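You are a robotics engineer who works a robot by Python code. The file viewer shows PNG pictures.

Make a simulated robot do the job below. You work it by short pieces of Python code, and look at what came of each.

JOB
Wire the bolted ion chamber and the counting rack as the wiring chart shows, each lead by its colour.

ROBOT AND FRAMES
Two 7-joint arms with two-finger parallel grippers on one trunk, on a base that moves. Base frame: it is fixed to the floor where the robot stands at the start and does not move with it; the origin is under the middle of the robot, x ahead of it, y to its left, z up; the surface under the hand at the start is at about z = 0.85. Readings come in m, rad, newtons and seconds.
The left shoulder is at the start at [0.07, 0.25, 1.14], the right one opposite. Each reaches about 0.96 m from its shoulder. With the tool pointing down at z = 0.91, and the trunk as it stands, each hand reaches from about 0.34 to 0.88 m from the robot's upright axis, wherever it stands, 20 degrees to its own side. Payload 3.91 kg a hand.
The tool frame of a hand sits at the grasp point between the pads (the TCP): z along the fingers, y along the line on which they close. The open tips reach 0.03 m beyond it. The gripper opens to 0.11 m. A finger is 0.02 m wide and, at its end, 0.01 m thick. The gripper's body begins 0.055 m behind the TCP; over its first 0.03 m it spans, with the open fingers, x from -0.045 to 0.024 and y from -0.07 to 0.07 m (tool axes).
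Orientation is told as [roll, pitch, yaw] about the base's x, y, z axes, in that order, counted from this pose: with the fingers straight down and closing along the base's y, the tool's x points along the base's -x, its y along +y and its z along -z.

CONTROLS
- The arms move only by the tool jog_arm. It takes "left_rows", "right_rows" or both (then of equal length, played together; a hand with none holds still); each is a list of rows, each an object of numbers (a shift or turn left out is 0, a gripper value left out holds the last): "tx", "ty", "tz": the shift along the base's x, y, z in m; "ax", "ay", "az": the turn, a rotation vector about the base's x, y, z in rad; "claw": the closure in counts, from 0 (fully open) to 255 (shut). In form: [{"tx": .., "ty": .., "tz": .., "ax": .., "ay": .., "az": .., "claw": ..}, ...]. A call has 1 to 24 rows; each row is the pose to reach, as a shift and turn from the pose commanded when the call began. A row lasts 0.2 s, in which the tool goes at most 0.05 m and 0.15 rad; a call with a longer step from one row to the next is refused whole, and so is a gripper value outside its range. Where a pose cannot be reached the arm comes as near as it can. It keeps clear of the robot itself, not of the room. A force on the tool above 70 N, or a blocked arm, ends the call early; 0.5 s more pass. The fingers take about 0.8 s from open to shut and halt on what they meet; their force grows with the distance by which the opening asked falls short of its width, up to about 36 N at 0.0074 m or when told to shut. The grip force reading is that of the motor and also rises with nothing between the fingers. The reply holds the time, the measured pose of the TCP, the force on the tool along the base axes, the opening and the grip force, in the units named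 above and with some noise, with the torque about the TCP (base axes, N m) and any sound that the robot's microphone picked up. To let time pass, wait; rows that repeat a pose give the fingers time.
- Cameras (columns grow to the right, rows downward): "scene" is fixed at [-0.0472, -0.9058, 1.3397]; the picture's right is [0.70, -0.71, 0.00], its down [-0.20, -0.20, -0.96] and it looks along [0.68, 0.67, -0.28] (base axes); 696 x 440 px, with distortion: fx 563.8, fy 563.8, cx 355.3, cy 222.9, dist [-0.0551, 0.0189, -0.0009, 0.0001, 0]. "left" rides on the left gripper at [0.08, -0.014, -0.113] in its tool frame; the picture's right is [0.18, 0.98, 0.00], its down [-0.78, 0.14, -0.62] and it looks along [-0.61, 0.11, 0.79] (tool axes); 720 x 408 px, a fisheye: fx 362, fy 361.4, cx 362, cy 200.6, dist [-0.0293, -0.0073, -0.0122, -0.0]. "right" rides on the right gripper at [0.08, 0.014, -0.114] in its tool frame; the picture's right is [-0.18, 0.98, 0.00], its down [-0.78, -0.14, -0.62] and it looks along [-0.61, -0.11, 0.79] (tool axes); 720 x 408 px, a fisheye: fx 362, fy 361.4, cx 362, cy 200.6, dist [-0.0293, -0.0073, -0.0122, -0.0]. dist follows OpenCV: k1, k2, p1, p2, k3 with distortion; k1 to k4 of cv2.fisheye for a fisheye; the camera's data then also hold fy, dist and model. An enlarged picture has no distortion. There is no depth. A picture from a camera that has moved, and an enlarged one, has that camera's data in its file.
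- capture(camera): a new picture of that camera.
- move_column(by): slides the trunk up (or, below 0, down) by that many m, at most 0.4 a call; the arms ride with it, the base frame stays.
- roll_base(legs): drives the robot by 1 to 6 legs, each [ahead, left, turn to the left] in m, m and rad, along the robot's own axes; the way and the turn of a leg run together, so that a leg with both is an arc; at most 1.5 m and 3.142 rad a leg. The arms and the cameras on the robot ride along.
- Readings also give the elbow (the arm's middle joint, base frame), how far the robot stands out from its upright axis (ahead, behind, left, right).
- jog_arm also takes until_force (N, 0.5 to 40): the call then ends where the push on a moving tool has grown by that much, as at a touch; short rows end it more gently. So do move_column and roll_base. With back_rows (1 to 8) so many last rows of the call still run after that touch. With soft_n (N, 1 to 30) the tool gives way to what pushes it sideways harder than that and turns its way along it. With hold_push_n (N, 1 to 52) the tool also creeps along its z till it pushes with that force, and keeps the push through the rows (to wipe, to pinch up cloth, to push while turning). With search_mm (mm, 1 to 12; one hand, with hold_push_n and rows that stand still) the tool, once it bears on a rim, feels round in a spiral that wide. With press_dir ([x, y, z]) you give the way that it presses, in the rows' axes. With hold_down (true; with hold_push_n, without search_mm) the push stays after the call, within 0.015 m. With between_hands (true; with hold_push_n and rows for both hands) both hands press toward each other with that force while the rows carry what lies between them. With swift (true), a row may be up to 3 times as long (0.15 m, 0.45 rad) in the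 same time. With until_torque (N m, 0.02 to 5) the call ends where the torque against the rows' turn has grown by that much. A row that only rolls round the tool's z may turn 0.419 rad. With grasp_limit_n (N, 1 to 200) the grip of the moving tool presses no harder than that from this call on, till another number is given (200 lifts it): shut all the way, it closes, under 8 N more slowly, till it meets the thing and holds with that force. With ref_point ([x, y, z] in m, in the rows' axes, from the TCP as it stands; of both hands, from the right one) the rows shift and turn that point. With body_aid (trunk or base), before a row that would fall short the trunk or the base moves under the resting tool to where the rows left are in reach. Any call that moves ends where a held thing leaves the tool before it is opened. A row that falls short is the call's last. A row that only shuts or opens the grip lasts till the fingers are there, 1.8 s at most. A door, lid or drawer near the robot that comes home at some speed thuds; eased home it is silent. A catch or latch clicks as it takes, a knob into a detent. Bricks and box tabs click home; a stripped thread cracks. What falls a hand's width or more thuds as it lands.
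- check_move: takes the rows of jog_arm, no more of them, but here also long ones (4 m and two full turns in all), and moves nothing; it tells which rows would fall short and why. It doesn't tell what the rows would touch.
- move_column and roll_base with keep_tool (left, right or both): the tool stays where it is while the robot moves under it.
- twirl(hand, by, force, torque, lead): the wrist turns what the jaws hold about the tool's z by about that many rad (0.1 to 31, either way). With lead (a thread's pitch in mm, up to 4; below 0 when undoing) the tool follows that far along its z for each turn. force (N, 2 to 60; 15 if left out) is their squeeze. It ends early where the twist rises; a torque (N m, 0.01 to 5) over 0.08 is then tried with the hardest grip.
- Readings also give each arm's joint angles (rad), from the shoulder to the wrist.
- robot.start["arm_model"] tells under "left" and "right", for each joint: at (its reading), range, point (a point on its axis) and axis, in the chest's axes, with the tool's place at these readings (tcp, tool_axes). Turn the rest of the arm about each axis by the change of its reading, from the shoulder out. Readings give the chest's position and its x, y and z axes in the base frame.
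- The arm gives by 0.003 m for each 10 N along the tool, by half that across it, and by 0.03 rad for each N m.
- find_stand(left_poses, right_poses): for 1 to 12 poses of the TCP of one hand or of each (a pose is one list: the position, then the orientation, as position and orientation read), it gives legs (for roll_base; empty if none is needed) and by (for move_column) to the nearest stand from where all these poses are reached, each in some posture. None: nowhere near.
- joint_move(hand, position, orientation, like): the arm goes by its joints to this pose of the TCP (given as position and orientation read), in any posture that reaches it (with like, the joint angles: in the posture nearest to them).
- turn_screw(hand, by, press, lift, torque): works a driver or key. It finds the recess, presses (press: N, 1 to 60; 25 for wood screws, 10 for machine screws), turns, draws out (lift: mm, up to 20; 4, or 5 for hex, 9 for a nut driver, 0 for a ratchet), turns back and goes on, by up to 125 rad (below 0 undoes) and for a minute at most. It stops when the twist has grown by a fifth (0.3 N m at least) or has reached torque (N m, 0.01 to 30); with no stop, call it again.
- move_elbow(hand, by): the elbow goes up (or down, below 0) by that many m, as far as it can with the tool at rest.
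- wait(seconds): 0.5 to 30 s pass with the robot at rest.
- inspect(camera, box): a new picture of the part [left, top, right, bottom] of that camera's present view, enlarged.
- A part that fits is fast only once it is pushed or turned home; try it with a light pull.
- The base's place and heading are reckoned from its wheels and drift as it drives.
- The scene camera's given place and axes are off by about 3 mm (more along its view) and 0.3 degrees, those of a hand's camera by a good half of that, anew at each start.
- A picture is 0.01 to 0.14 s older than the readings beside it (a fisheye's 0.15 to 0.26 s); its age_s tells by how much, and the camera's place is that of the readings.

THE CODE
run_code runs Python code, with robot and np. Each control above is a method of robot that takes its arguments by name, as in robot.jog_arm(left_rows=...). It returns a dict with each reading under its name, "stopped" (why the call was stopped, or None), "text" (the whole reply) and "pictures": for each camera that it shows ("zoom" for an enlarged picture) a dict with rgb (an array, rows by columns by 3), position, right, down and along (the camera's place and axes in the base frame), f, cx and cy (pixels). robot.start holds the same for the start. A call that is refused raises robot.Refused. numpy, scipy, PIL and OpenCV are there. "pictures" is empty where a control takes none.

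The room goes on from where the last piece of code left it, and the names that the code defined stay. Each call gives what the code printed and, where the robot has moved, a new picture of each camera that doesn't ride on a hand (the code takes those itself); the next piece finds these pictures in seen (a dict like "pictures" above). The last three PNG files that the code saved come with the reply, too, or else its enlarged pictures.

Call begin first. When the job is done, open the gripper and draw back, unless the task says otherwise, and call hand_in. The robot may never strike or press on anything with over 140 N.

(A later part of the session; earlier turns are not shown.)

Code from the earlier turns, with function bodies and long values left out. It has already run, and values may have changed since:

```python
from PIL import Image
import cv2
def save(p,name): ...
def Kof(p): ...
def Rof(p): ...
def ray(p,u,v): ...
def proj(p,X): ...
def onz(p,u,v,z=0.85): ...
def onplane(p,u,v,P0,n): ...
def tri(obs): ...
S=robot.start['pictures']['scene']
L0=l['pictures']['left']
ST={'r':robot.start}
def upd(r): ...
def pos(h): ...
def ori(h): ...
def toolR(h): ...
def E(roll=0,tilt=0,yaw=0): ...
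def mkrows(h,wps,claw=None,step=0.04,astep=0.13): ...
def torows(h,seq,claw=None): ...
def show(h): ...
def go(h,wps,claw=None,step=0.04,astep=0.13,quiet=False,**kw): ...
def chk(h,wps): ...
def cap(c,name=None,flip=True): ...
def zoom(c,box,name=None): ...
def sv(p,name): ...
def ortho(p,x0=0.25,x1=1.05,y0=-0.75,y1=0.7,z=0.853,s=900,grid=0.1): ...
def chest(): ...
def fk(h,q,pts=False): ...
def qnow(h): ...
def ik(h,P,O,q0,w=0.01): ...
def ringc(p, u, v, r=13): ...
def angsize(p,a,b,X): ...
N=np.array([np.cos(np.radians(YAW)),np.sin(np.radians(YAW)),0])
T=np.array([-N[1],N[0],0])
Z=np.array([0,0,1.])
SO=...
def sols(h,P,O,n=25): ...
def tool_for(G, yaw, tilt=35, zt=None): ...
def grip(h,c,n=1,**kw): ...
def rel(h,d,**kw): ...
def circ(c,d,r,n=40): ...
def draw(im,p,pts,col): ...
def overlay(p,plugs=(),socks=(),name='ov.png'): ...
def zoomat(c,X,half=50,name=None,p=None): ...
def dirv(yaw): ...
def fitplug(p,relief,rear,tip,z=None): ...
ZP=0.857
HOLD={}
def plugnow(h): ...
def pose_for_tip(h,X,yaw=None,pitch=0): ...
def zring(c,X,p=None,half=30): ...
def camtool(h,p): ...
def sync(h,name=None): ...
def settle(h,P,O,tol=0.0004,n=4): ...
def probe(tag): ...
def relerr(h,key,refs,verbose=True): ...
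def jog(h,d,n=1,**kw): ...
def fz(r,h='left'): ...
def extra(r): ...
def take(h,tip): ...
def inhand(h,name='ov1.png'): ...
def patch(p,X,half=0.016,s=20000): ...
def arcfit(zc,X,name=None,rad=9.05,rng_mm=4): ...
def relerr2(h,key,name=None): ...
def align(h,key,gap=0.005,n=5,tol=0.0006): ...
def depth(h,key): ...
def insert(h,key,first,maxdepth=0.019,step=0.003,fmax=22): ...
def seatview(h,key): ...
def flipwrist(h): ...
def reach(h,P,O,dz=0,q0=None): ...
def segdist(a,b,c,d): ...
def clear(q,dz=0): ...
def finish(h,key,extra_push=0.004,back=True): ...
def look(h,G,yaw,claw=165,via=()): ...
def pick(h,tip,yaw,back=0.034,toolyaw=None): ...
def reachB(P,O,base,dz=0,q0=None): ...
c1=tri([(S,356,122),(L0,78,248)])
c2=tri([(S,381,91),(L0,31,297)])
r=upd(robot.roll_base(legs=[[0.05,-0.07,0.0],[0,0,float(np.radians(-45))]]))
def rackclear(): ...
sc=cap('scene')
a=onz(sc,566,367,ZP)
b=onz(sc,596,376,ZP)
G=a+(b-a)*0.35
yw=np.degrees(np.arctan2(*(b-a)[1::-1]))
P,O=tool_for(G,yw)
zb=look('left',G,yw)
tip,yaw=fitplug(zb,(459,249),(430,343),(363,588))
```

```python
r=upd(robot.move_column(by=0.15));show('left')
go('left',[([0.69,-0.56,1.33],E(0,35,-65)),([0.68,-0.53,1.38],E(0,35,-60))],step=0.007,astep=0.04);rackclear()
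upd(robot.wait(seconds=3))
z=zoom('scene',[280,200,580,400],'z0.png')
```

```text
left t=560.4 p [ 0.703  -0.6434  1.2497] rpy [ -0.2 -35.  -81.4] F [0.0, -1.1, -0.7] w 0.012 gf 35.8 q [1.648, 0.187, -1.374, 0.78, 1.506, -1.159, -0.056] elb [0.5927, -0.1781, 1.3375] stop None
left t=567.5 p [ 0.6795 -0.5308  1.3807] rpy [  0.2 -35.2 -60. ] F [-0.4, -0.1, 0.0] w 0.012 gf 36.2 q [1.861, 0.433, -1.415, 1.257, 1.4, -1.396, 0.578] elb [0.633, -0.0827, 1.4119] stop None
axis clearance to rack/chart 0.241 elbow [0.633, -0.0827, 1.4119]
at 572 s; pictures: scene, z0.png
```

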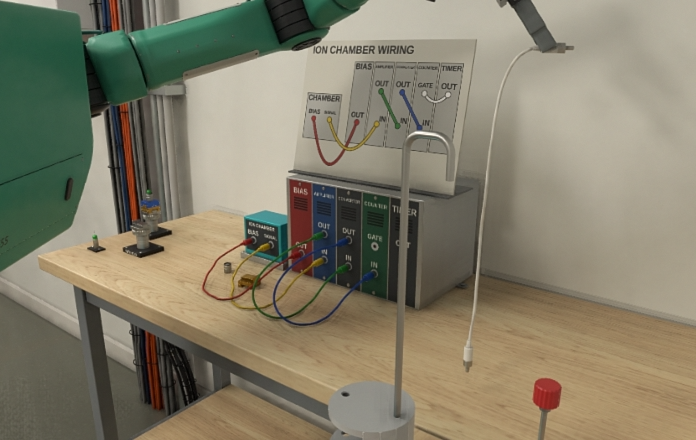

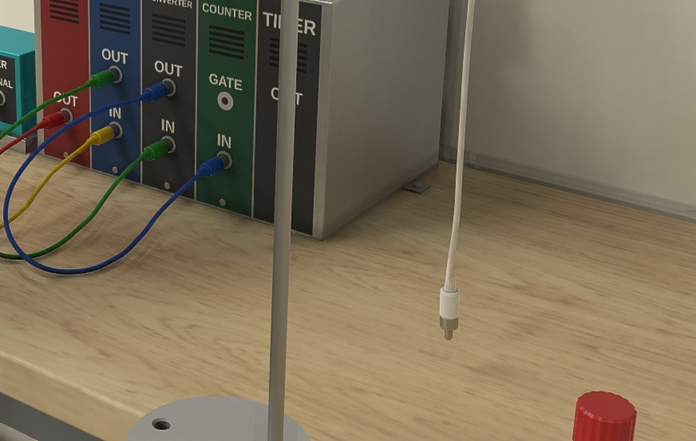

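```python
go('left',[([0.70,-0.52,1.375],None),([0.70,-0.52,1.355],None)],step=0.005,quiet=True)
go('left',[([0.70,-0.49,1.34],None),([0.695,-0.46,1.32],None)],step=0.006,quiet=True)
z0=zoom('scene',[280,200,580,420],'z0.png')
go('left',[([0.69,-0.42,1.285],None),([0.685,-0.37,1.23],E(0,35,-50))],step=0.006,astep=0.04);rackclear()
z1=zoom('scene',[280,200,580,420],'z1.png')
```

```text
left t=586.4 p [ 0.6843 -0.3719  1.2303] rpy [ -0.2 -35.  -50. ] F [-0.3, -0.3, -1.1] w 0.012 gf 36.1 q [1.672, 0.869, -1.475, 1.868, 1.197, -1.337, 0.941] elb [0.674, 0.0785, 1.334] stop None
axis clearance to rack/chart 0.158 elbow [0.674, 0.0785, 1.334]
at 587 s; pictures: scene, z0.png, z1.png
```

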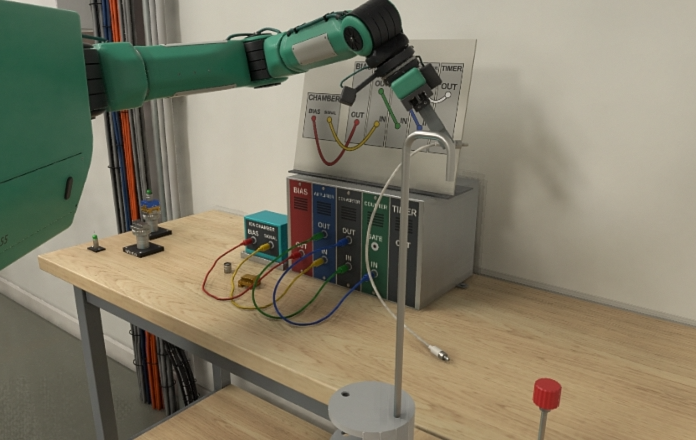

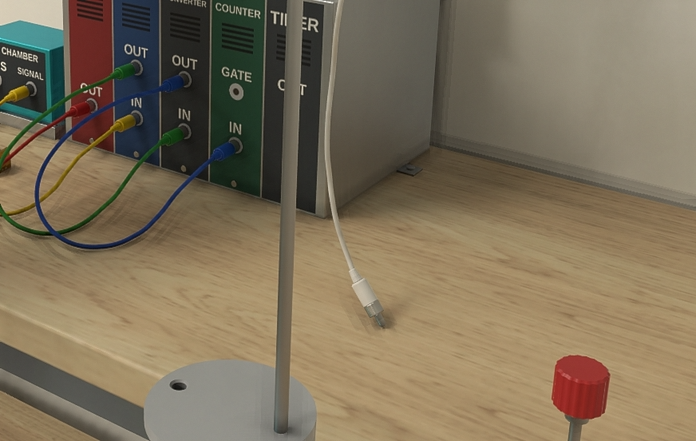

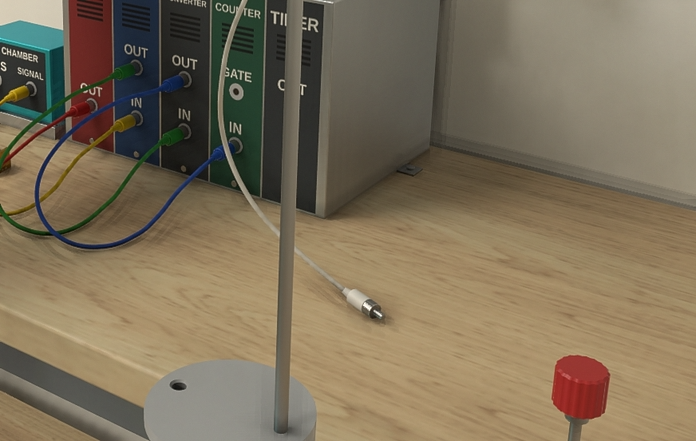

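```python
r=upd(robot.roll_base(legs=[[0,0,float(np.radians(24))]],keep_tool='left'));show('left');print(extra(r),r['robot x, y, heading'],r['right_position']);rackclear()
for P,O,dz in [([0.72,-0.17,0.99],E(0,35,8),-0.15),([0.73,-0.24,0.99],E(0,35,8),-0.15),([0.655,-0.41,0.88],E(0,35,-95),-0.15)]: reach('left',P,O,dz)
go('left',[([0.68,-0.28,1.20],E(0,35,-25)),([0.675,-0.21,1.17],E(0,35,0))],step=0.008,astep=0.04);rackclear()
z1=zoom('scene',[230,180,530,420],'z1.png')
```

```text
left t=590.5 p [ 0.6863 -0.3683  1.2304] rpy [ -0.3 -35.1 -49.3] F [1.0, 0.1, -0.9] w 0.012 gf 35.9 q [1.674, 0.262, -1.484, 1.475, 1.25, -1.229, 0.761] elb [0.5928, 0.0851, 1.341] stop None
[] [0.0463, -0.0717, -0.355] [0.2196, -0.5501, 1.5614]
axis clearance to rack/chart 0.237 elbow [0.5928, 0.0851, 1.341]
left [0.72, -0.17, 0.99] [  0. -35.   8.] [ 1.58  0.52 -1.59  1.75  0.97 -1.65  1.71] 0.0 [0.5976 0.185  1.1516]
left [0.73, -0.24, 0.99] [  0. -35.   8.] [ 1.59  0.34 -1.6   1.55  0.98 -1.62  1.69] 0.0 [0.5993 0.1145 1.1555]
left [0.655, -0.41, 0.88] [  0. -35. -95.] [ 1.3   0.19 -1.44  1.24  1.48 -0.97 -0.33] 0.0 [0.5779 0.0586 1.0464]
left t=596.0 p [ 0.6756 -0.2083  1.1705] rpy [ -0.1 -34.9  -0.1] F [-0.5, 0.0, 0.0] w 0.012 gf 36.4 q [1.634, 0.461, -1.581, 1.827, 1.023, -1.655, 1.691] elb [0.6029, 0.1626, 1.3266] stop None
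axis clearance to rack/chart 0.222 elbow [0.6029, 0.1626, 1.3266]
at 596 s; pictures: scene, z1.png
```

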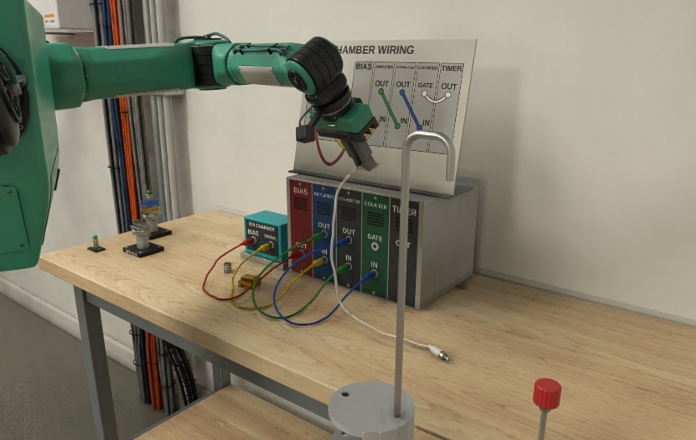

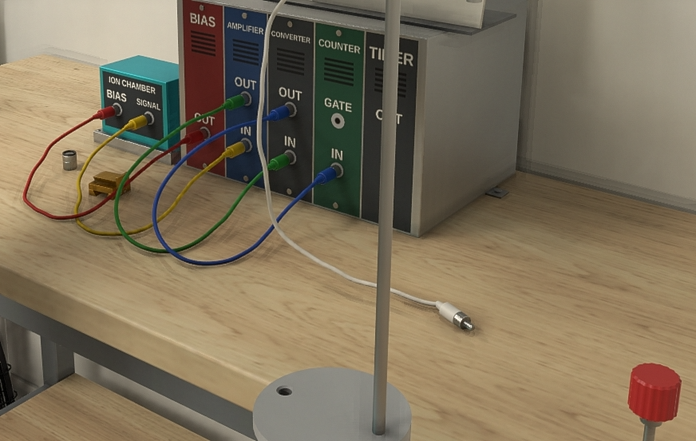

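```python
go('left',[([0.675,-0.195,1.17],E(0,35,8))],quiet=True)
r=upd(robot.move_column(by=-0.15));show('left');rackclear()
views=[]
for P in [[0.675,-0.195,1.0],[0.685,-0.275,0.99],[0.67,-0.145,1.02]]:
    go('left',[(P,E(0,35,8))],step=0.012,quiet=True);upd(robot.wait(seconds=0.5));p=sync('left');views.append(p)
    im=p['rgb'].copy()
    for k in ['NG','TO','VO','NI']: draw(im,p,circ(SO[k],N,0.009),(0,255,255))
    Image.fromarray(im).save('v%d.png'%len(views))
rackclear()
```

```text
left t=599.2 p [ 0.6731 -0.1949  1.0208] rpy [  0.3 -35.4   8. ] F [0.1, -0.7, -0.7] w 0.012 gf 36.1 q [1.632, 0.45, -1.583, 1.824, 1.031, -1.745, 1.815] elb [0.6046, 0.1597, 1.177] stop None
axis clearance to rack/chart 0.165 elbow [0.6046, 0.1597, 1.177]
axis clearance to rack/chart 0.171 elbow [0.5947, 0.2111, 1.175]
at 606 s; pictures: scene, v1.png, v2.png, v3.png
```

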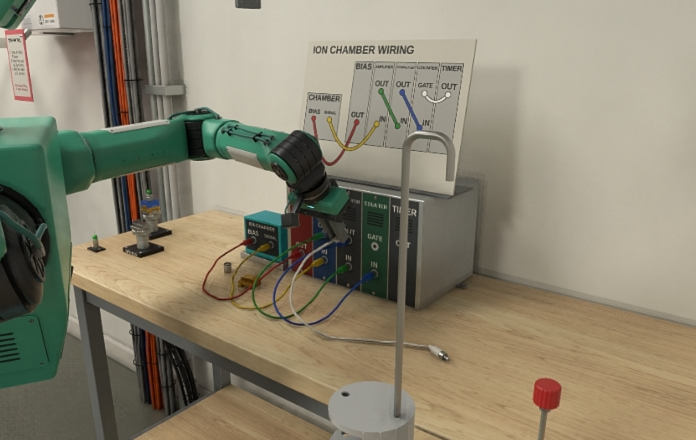

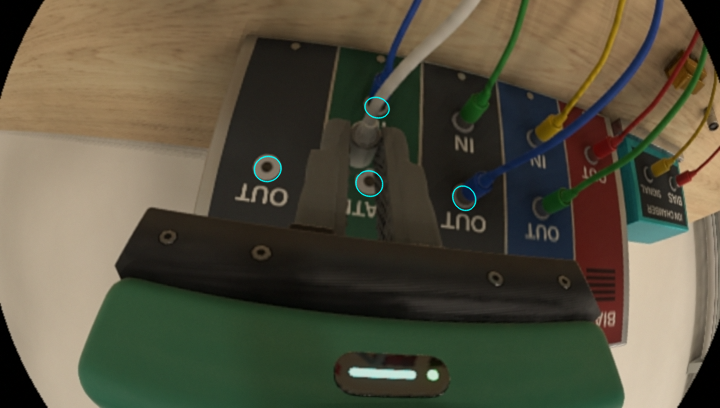

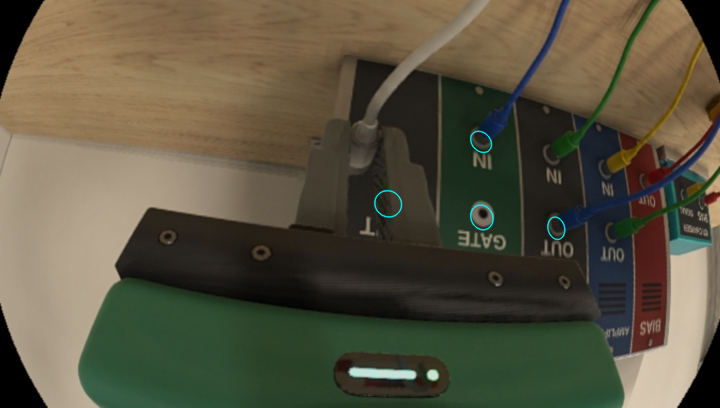

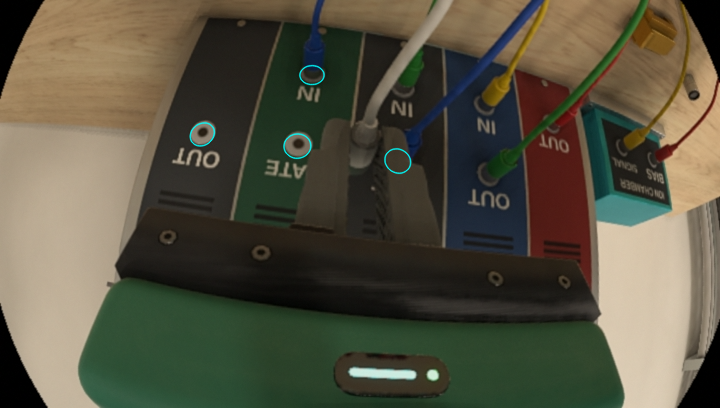

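```python
def rc(p,k):
    u,v=proj(p,SO[k]);return (p,*ringc(p,u,v,19))
Xn,e1=tri([rc(views[1],'NG'),rc(views[2],'NG')]);Xt,e2=tri([rc(views[0],'TO'),rc(views[2],'TO')])
print(Xn-SO['NG'],e1,Xt-SO['TO'],e2)
dd=Xn-SO['NG'];print(dd@N,dd@T)
SO['NG']=SO['NG']+dd*0.7;SO['TO']=SO['TO']+dd*0.7
t,d=HOLD['left'];up=np.array([-d[2],0,d[0]]);HOLD['left']=(t-0.0005*d-0.0005*up,d)
P,O=pose_for_tip('left',SO['NG']-0.014*N);print(P)
go('left',[(P+[-0.015,0,0.005],O),(P,O)],step=0.01)
e=align('left','NG',gap=0.006)
zs=zoomat('scene',SO['NG']-0.015*N,25,'zs.png')
```

```text
[ 0.0007  0.0006 -0.0023] [0.0005 0.0005] [ 0.0036 -0.0007 -0.0026] [0.0003 0.0003]
0.0007564732033266762 0.00046484102580526305
[ 0.7051 -0.175   0.9867]
left t=608.2 p [ 0.7049 -0.1758  0.986 ] rpy [  0.2 -35.4   7.6] F [0.0, 0.8, -0.8] w 0.012 gf 36.1 q [1.58, 0.508, -1.618, 1.792, 0.963, -1.651, 1.761] elb [0.5993, 0.1825, 1.1587] stop None
off [0.3 0.4] q 49.7 to socket N,T,Z mm [14.45  1.49  0.51] dir [-0.35  0.22]
off [0.2  0.95] q 45.6 to socket N,T,Z mm [ 5.85 -0.02 -1.05] dir [-0.28  0.27]
off [0.15 0.9 ] q 46.2 to socket N,T,Z mm [ 5.85 -0.07 -0.99] dir [-0.28  0.26]
off [ 1.35 -0.35] q 45.5 to socket N,T,Z mm [ 5.71  0.16 -0.34] dir [-0.32  0.26]
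at 612 s; pictures: scene, arc.png, ov0.png, zs.png
```

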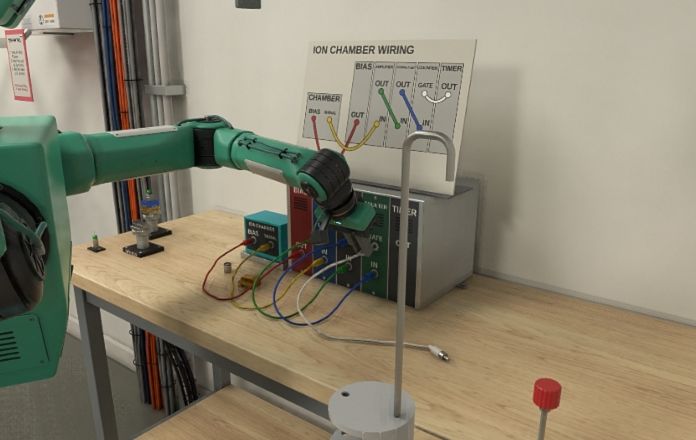

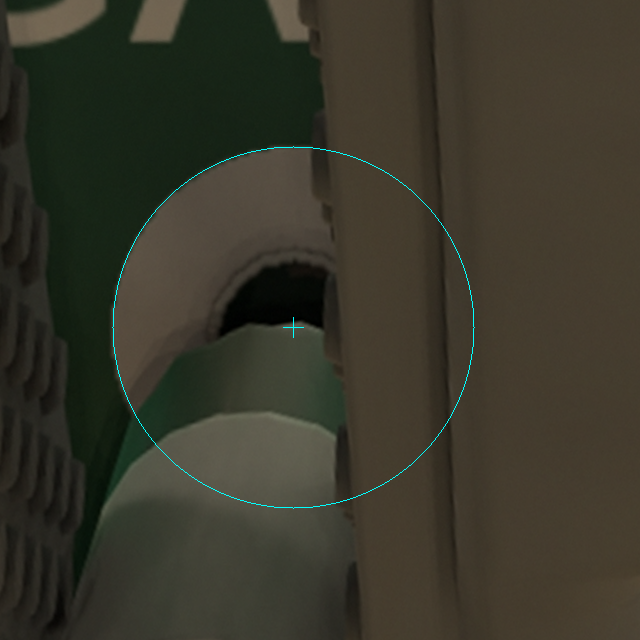

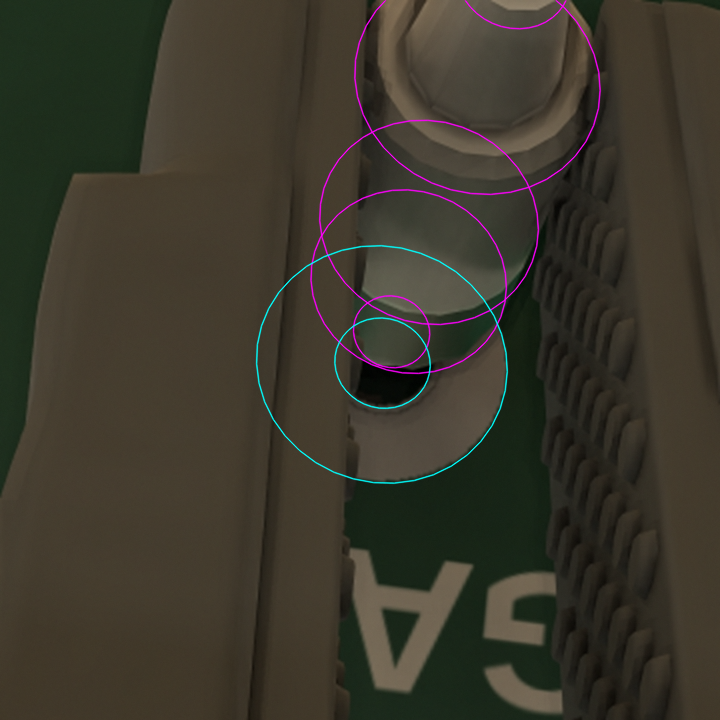

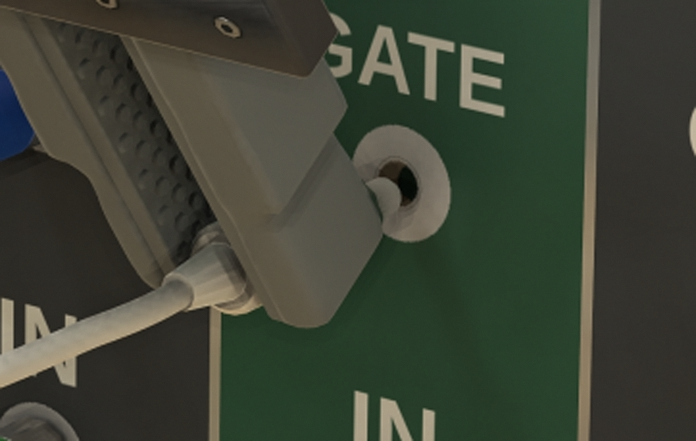

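```python
sn=insert('left','NG',0.009,maxdepth=0.017);print(sn)
if sn: finish('left','NG',extra_push=0.003)
else: seatview('left','NG')
rackclear()
```

```text
first [-2.8  0.2 -1.7] [] depth 0.0
0 [-5.7  2.8  0.6] [] depth 2.7
1 [-9.8  2.1  3. ] [] depth 3.0
2 [-9.3  2.5  1.9] ['heard: snap'] depth 7.5
True
home [-14.3   4.6   0.2] [] depth 8.2
pull 2 [ 3.2 -0.4 -0.1] depth 7.9
[-0.8 -0.7  0.4] []
left t=621.6 p [ 0.7287 -0.1698  0.9867] rpy [ -0.1 -35.4   7.8] F [0.1, -0.4, -0.9] w 0.0322 gf 0.0 q [1.574, 0.52, -1.604, 1.74, 0.955, -1.623, 1.705] elb [0.6002, 0.1893, 1.1577] stop None
left t=623.8 p [ 0.679  -0.1759  1.0519] rpy [ -0.1 -35.4   7.8] F [-0.7, 0.4, -0.8] w 0.0322 gf 0.2 q [1.665, 0.503, -1.541, 1.85, 1.063, -1.765, 1.766] elb [0.5997, 0.1829, 1.1898] stop None
axis clearance to rack/chart 0.178 elbow [0.5997, 0.1829, 1.1898]
at 624 s; pictures: scene, full.png, zc.png, zs.png
```

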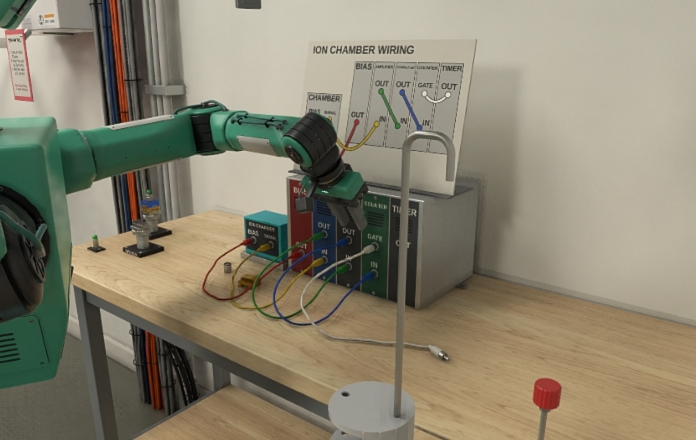

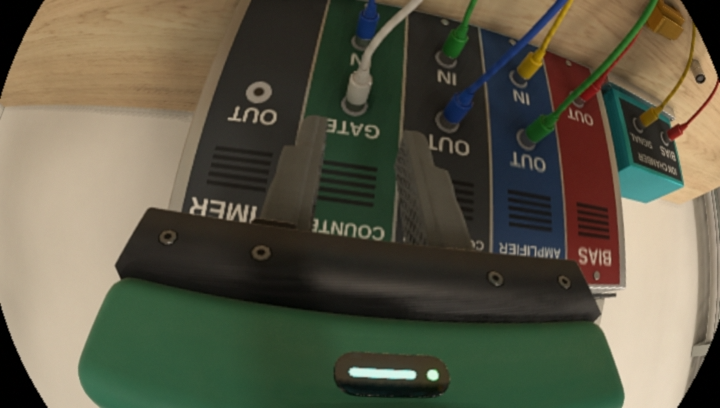

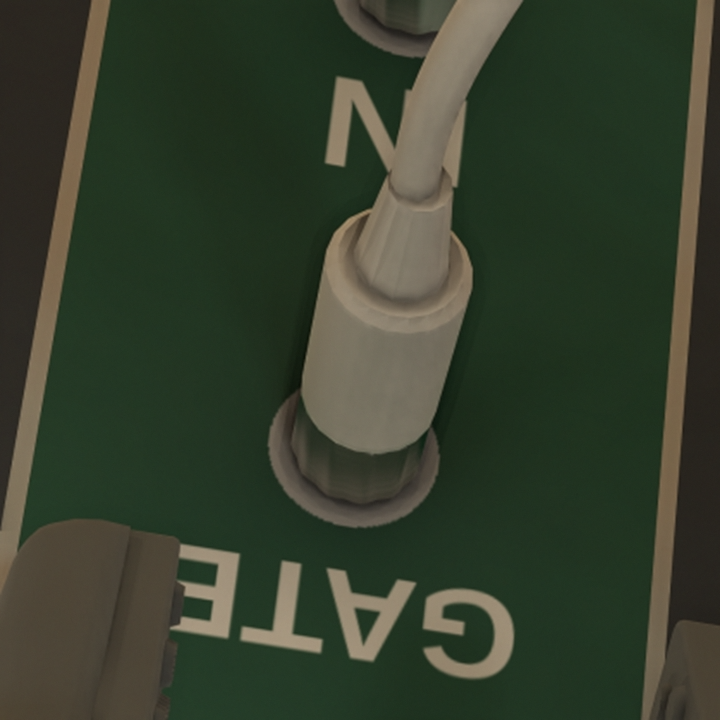

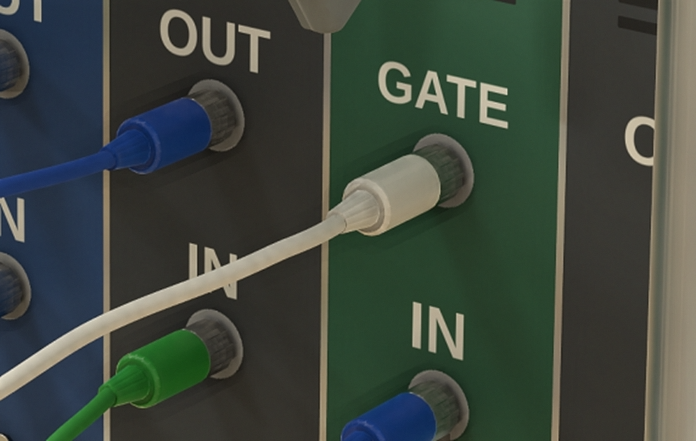

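```python
r=upd(robot.move_column(by=0.06));show('left')
sc=cap('scene');a=onz(sc,431,348,ZP);b=onz(sc,450,359,ZP);G=a+(b-a)*0.35;yw=np.degrees(np.arctan2(*(b-a)[1::-1]));print(G,yw)
P,O=tool_for(G,yw);chk('left',[([0.65,-0.28,1.10],E(0,35,-30)),([0.66,-0.37,1.02],O),(P,O)])
zb=look('left',G,yw,via=[([0.65,-0.28,1.10],E(0,35,-30)),([0.66,-0.37,1.02],O)]);rackclear()
```

```text
left t=625.1 p [ 0.6794 -0.1759  1.1112] rpy [ -0.1 -35.4   7.8] F [-0.6, -0.8, -0.3] w 0.0322 gf 0.0 q [1.677, 0.501, -1.555, 1.848, 1.073, -1.756, 1.772] elb [0.5941, 0.1801, 1.2487] stop None
[ 0.6621 -0.407   0.857 ] -99.72200627908738
every row is in reach
left t=629.1 p [ 0.6664 -0.3778  0.9422] rpy [ -0.1 -35.  -99.6] F [0.8, 0.3, 0.2] w 0.0394 gf 0.0 q [1.335, 0.267, -1.487, 1.281, 1.606, -0.962, -0.461] elb [0.5887, 0.0895, 1.1209] stop None
axis clearance to rack/chart 0.097 elbow [0.5871, 0.0904, 1.1241]
at 630 s; pictures: scene, full.png, z.png
```

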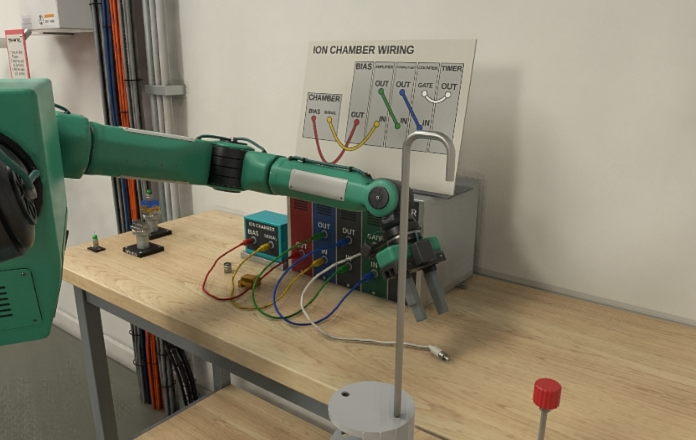

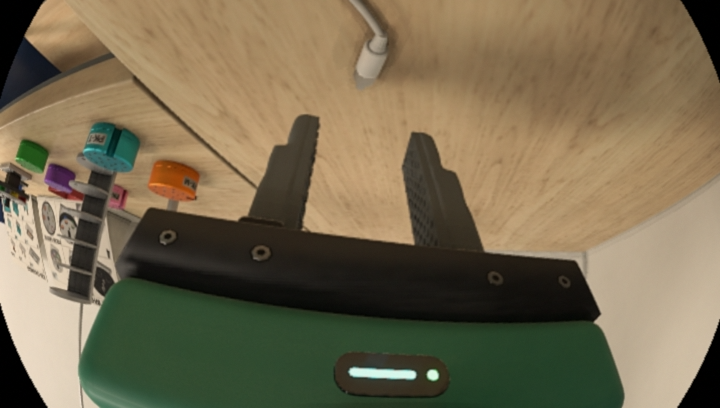

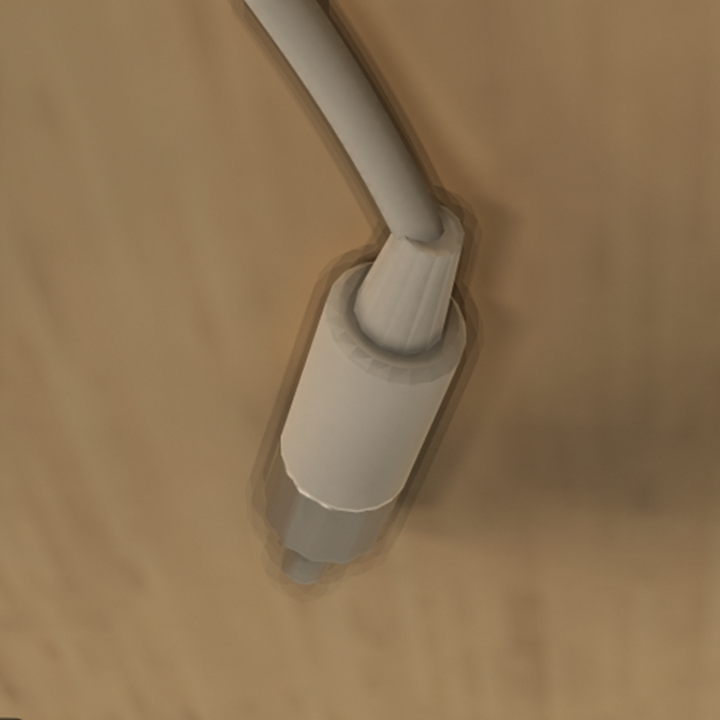

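```python
tip,yaw=fitplug(zb,(430,228),(396,322),(303,570))
pick('left',tip,yaw,back=0.034,toolyaw=max(yaw,-101));rackclear()
take('left',tip)
rel('left',[-0.02,0.015,0.07],step=0.015)
zc=inhand('left')
```

```text
lens 0.04115804997763808 0.012044954697235244 yaw -103.74054581342534 tip [ 0.6562 -0.437   0.857 ]
err [-0.4155  1.1532 -0.6103] [-0.918   1.0541  0.9698]
axis clearance to rack/chart 0.097 elbow [0.5758, 0.0677, 1.0901]
left t=633.5 p [ 0.6645 -0.3907  0.8798] rpy [   0.   -35.2 -100.8] F [-0.7, 0.9, 3.5] w 0.0126 gf 36.3 q [1.253, 0.209, -1.506, 1.171, 1.599, -0.904, -0.565] elb [0.5767, 0.0689, 1.0892] stop None
hold (array([-0.0254,  0.    ,  0.0456]), array([-0.8176,  0.    ,  0.5758]))
left t=635.0 p [ 0.6445 -0.3753  0.9478] rpy [  -0.1  -35.1 -101.2] F [0.1, 0.5, -0.6] w 0.0126 gf 35.6 q [1.346, 0.286, -1.51, 1.353, 1.6, -0.951, -0.431] elb [0.5874, 0.1005, 1.1283] stop None
at 635 s; pictures: scene, ov0.png, ov1.png
```

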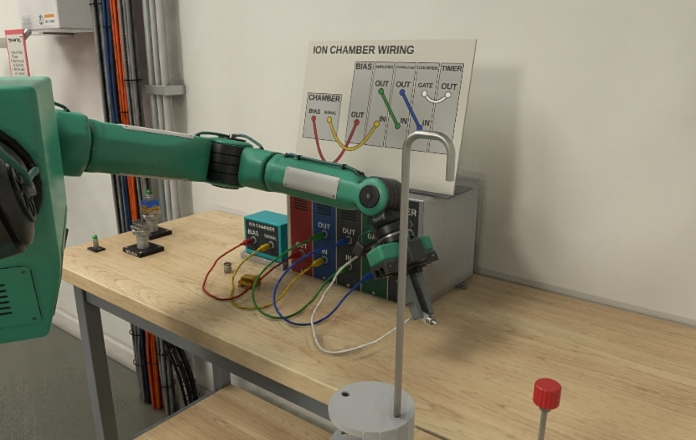

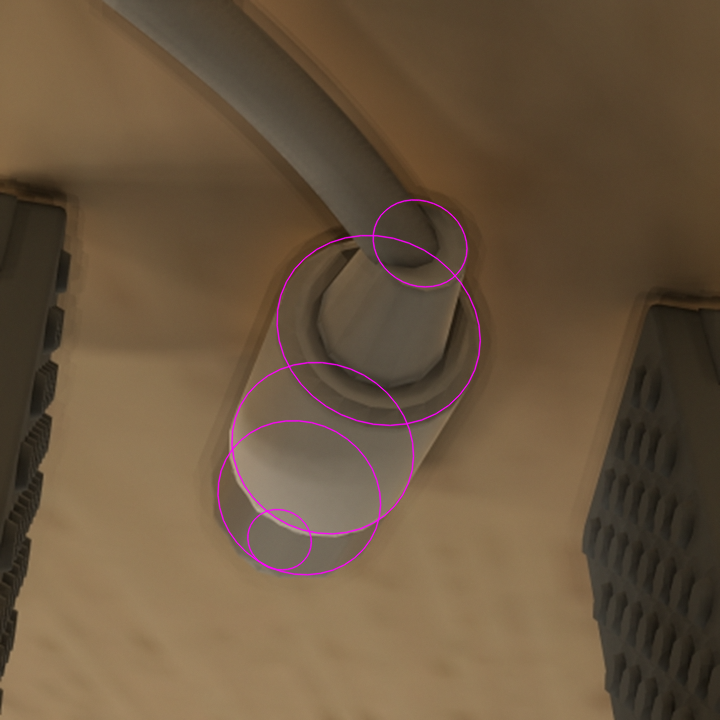

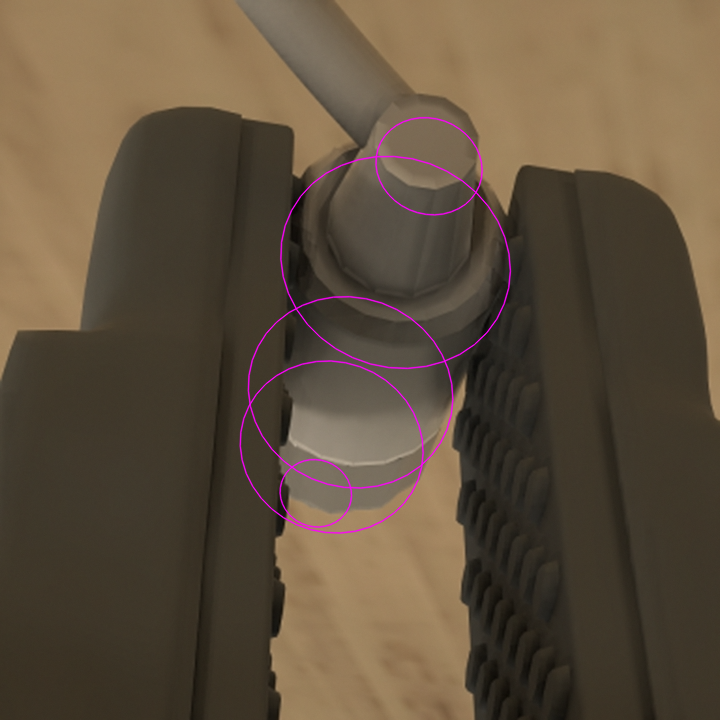

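```python
t,d=HOLD['left'];up=np.array([-d[2],0,d[0]]);HOLD['left']=(t-0.0008*d-0.0007*up+np.array([0,0.0005,0]),d)
P,O=pose_for_tip('left',SO['TO']-0.014*N);print(P)
go('left',[([0.64,-0.34,1.01],E(0,35,-55)),([0.67,-0.27,1.01],E(0,35,0)),(P+[-0.012,0,0.005],O),(P,O)],step=0.012,astep=0.08);rackclear()
e=align('left','TO',gap=0.006)
zs=zoomat('scene',SO['TO']-0.015*N,25,'zs.png')
```

```text
[ 0.715  -0.2432  0.9865]
left t=641.7 p [ 0.7157 -0.2443  0.9856] rpy [ -0.3 -35.1   8. ] F [-0.4, -0.2, -0.2] w 0.0125 gf 35.9 q [1.433, 0.332, -1.576, 1.576, 0.836, -1.62, 1.74] elb [0.5932, 0.1128, 1.1639] stop None
axis clearance to rack/chart 0.153 elbow [0.5932, 0.1128, 1.1639]
off [1.  0.7] q 54.6 to socket N,T,Z mm [15.82  3.89  0.62] dir [-0.36 -0.03]
off [ 0.3  -0.65] q 42.3 to socket N,T,Z mm [ 5.   -1.11 -0.03] dir [-0.37 -0.2 ]
off [ 0.3  -0.65] q 42.7 to socket N,T,Z mm [ 4.98 -1.12 -0.07] dir [-0.36 -0.18]
off [ 1.05 -0.05] q 45.4 to socket N,T,Z mm [ 3.32 -0.83  0.64] dir [-0.39 -0.12]
off [0.25 1.8 ] q 47.8 to socket N,T,Z mm [ 5.46 -0.04  0.5 ] dir [-0.3  -0.07]
at 647 s; pictures: scene, arc.png, ov0.png, zs.png
```

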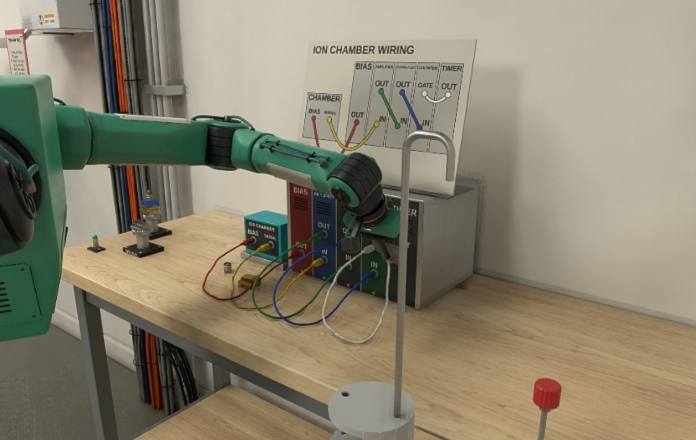

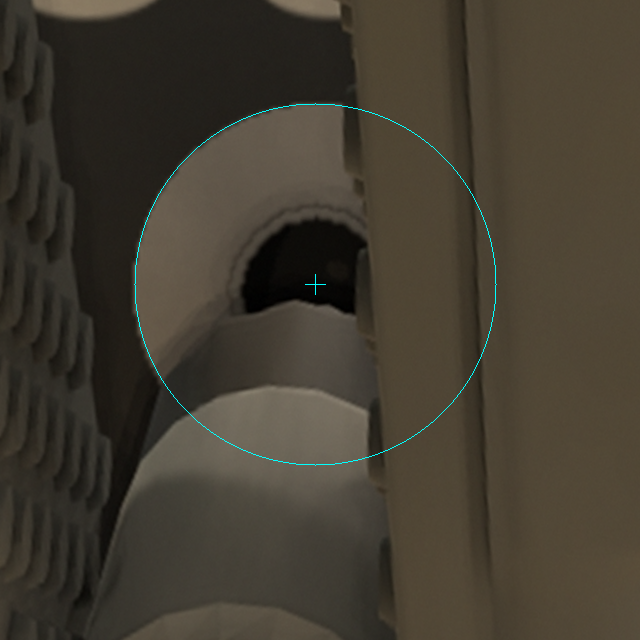

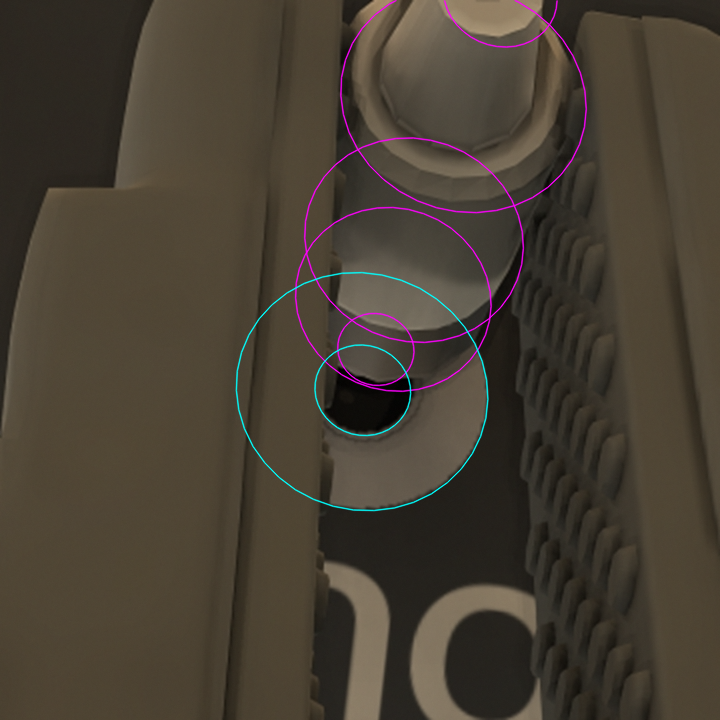

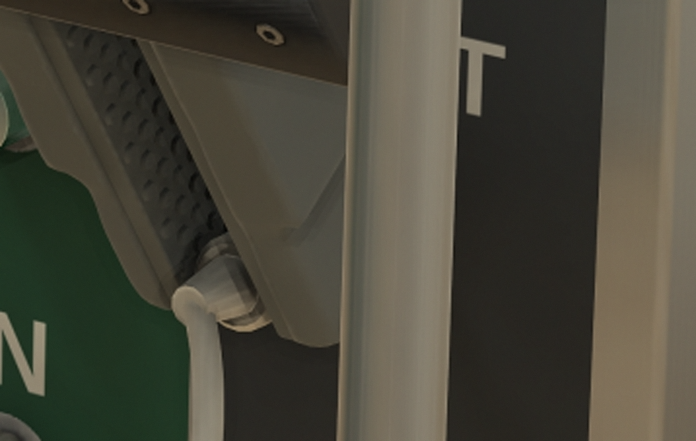

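```python
jog('left',0.0004*Z,1)
sn=insert('left','TO',0.009,maxdepth=0.017);print(sn)
if sn: finish('left','TO',extra_push=0.003)
else: seatview('left','TO')
```

```text
first [-4.2  2.5  2.9] [] depth 0.2
0 [-7.8  1.6  1.9] [] depth 1.4
1 [-12.5   4.    1.3] [] depth 2.7
2 [-9.6  3.6  2.5] ['heard: snap'] depth 5.8
True
home [-16.8   5.1   2. ] [] depth 6.4
pull 3 [2.8 0.  2.2] depth 6.7
[-4.4  2.2  1. ] []
left t=658.5 p [ 0.7344 -0.2378  0.9878] rpy [ -0.1 -34.9   8. ] F [0.1, -0.2, -0.8] w 0.0326 gf 0.1 q [1.429, 0.346, -1.559, 1.538, 0.831, -1.599, 1.689] elb [0.5972, 0.1181, 1.1637] stop None
left t=660.7 p [ 0.6867 -0.2455  1.0525] rpy [ -0.2 -35.    8. ] F [-0.2, 0.3, -0.5] w 0.0326 gf 0.1 q [1.513, 0.332, -1.504, 1.669, 0.918, -1.754, 1.752] elb [0.597, 0.1105, 1.1916] stop None
at 661 s; pictures: scene, full.png, zc.png, zs.png
```

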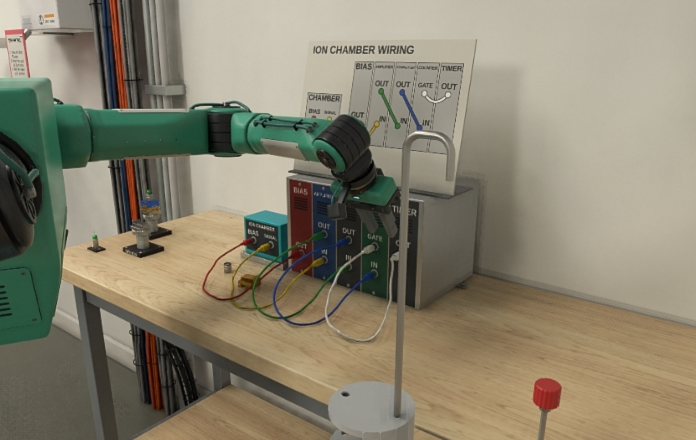

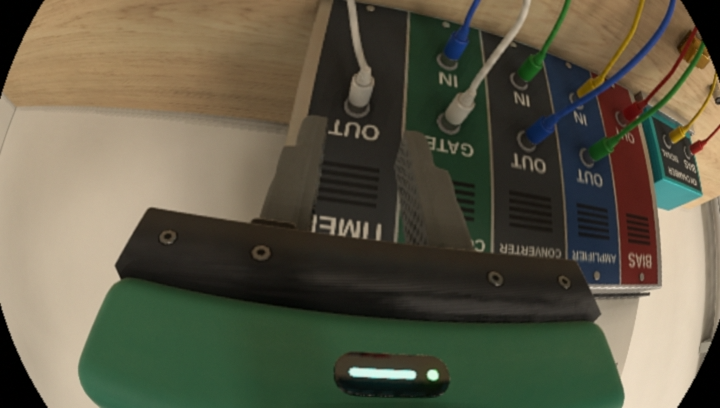

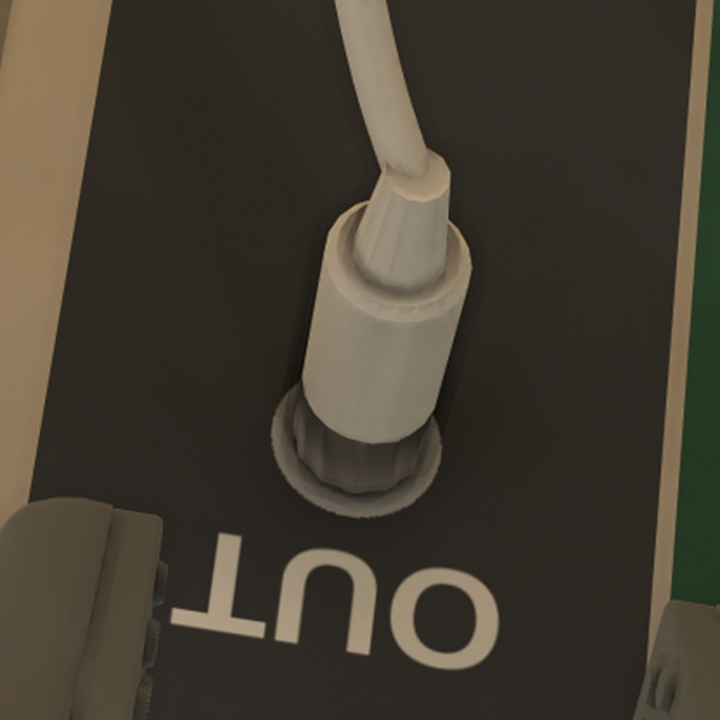

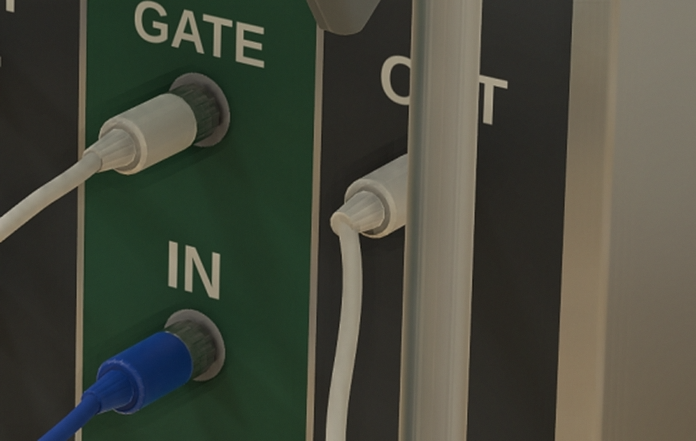

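```python
go('left',[([0.66,-0.20,1.12],E(0,12,8))],claw=0);rackclear()
go('left',[([0.68,-0.19,1.10],E(0,12,8))]);upd(robot.wait(seconds=0.5));p=sync('left','full.png')
zoomat('left',(SO['NG']+SO['TO'])/2-0.02*N-0.01*Z,70,'za.png',p=p)
go('left',[([0.66,-0.05,1.11],E(0,12,8))]);rackclear();upd(robot.wait(seconds=0.5));p=sync('left')
zoomat('left',(SO['AO']+SO['VO'])/2-0.02*N-0.03*Z+0.02*T,95,'zb.png',p=p)
```

```text
left t=662.0 p [ 0.6597 -0.202   1.1188] rpy [ -0.2 -12.3   8.1] F [0.7, -0.1, 0.2] w 0.1098 gf 0.0 q [1.616, 0.449, -1.398, 1.665, 1.41, -1.782, 1.677] elb [0.6003, 0.1603, 1.2361] stop None
axis clearance to rack/chart 0.199 elbow [0.6003, 0.1603, 1.2361]
left t=662.8 p [ 0.6771 -0.1909  1.1032] rpy [  0.5 -11.9   8. ] F [-0.2, 0.3, 0.0] w 0.1098 gf 0.2 q [1.592, 0.473, -1.408, 1.642, 1.388, -1.763, 1.63] elb [0.5992, 0.1682, 1.2293] stop None
left t=664.7 p [ 0.6664 -0.048   1.1116] rpy [ -0.2 -11.8   8. ] F [0.0, -0.5, 0.4] w 0.1098 gf 0.0 q [1.597, 0.833, -1.372, 1.929, 1.45, -1.766, 1.559] elb [0.5653, 0.3082, 1.2244] stop None
axis clearance to rack/chart 0.212 elbow [0.5653, 0.3082, 1.2244]
at 665 s; pictures: scene, full.png, za.png, zb.png
```

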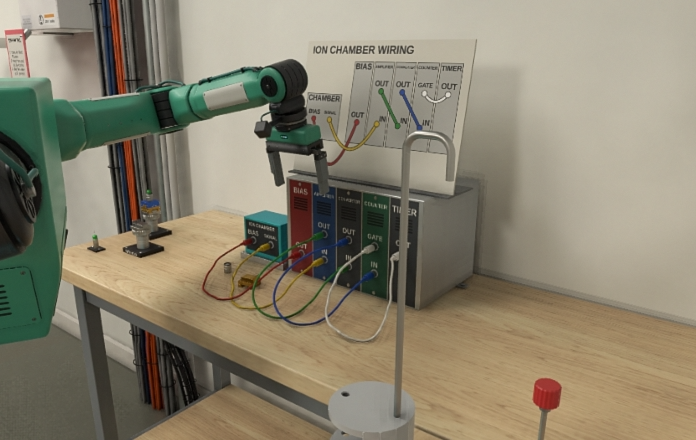

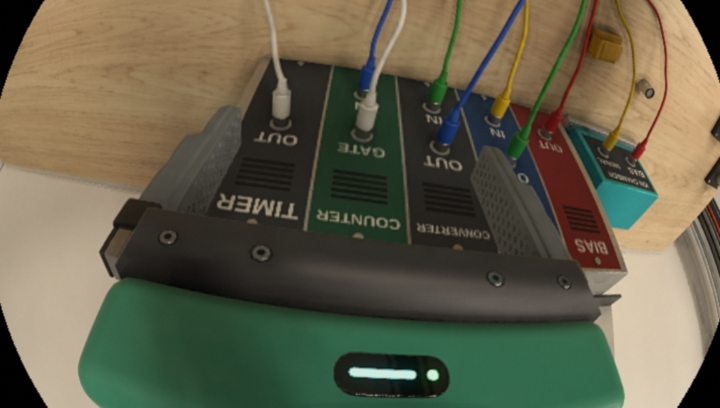

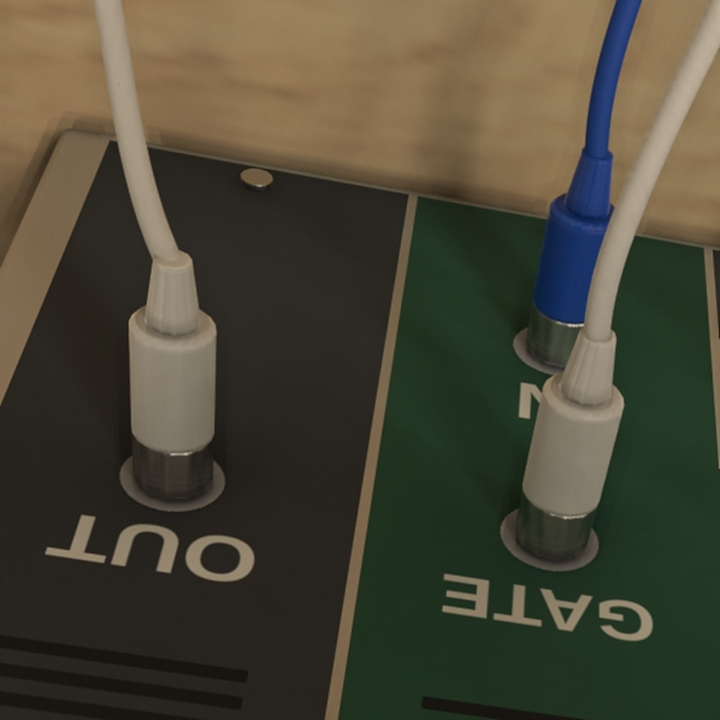

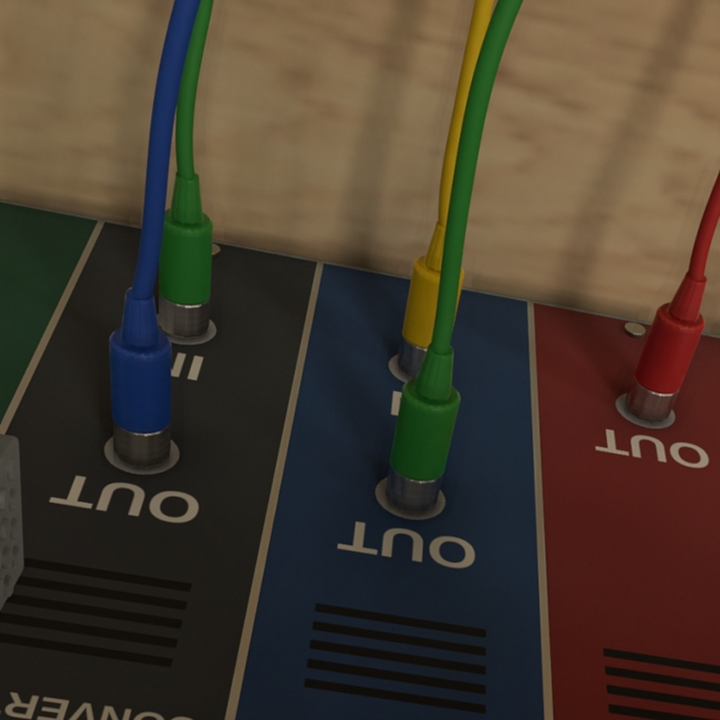

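```python
go('left',[([0.60,0.10,1.12],E(0,12,8)),([0.655,0.18,1.07],E(0,8,8))]);upd(robot.wait(seconds=0.5));p=sync('left')
zoomat('left',(SO['CB']+SO['CS'])/2-0.02*N,65,'za.png',p=p)
go('left',[([0.58,0.15,1.16],None),([0.52,0.10,1.32],E(0,12,-10))])
upd(robot.wait(seconds=5))
zoom('scene',[190,30,500,360],'zb.png')
Sf=cap('scene');a=S['rgb'].astype(float);b=Sf['rgb'].astype(float)
Image.fromarray(np.vstack([cv2.resize(S['rgb'][170:330,70:330],None,fx=3,fy=3,interpolation=cv2.INTER_CUBIC),cv2.resize(Sf['rgb'][170:330,70:330],None,fx=3,fy=3,interpolation=cv2.INTER_CUBIC)])).save('cmp.png')
show('right')
```

```text
left t=668.0 p [0.6542 0.1785 1.0668] rpy [-0.3 -8.1  7.9] F [0.4, 1.1, 0.8] w 0.1098 gf 0.0 q [1.449, 1.405, -1.312, 2.072, 1.491, -1.637, 1.147] elb [0.4167, 0.4778, 1.2044] stop None
left t=670.8 p [0.5182 0.1024 1.3224] rpy [ -0.1 -11.9 -10. ] F [-0.6, 0.4, -0.5] w 0.1098 gf 0.1 q [2.21, 1.164, -1.346, 2.136, 2.066, -2.012, 1.271] elb [0.456, 0.4337, 1.3222] stop None
right t=675.8 p [ 0.2211 -0.549   1.4724] rpy [  0.1   0.1 -20.3] F [0.8, 0.3, 0.4] w 0.11 gf 0.1 q [0.211, 2.34, 0.482, 1.709, -0.614, 1.995, -2.665] elb [-0.1123, -0.5755, 1.4935] stop None
at 676 s; pictures: scene, za.png, zb.png, cmp.png
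```

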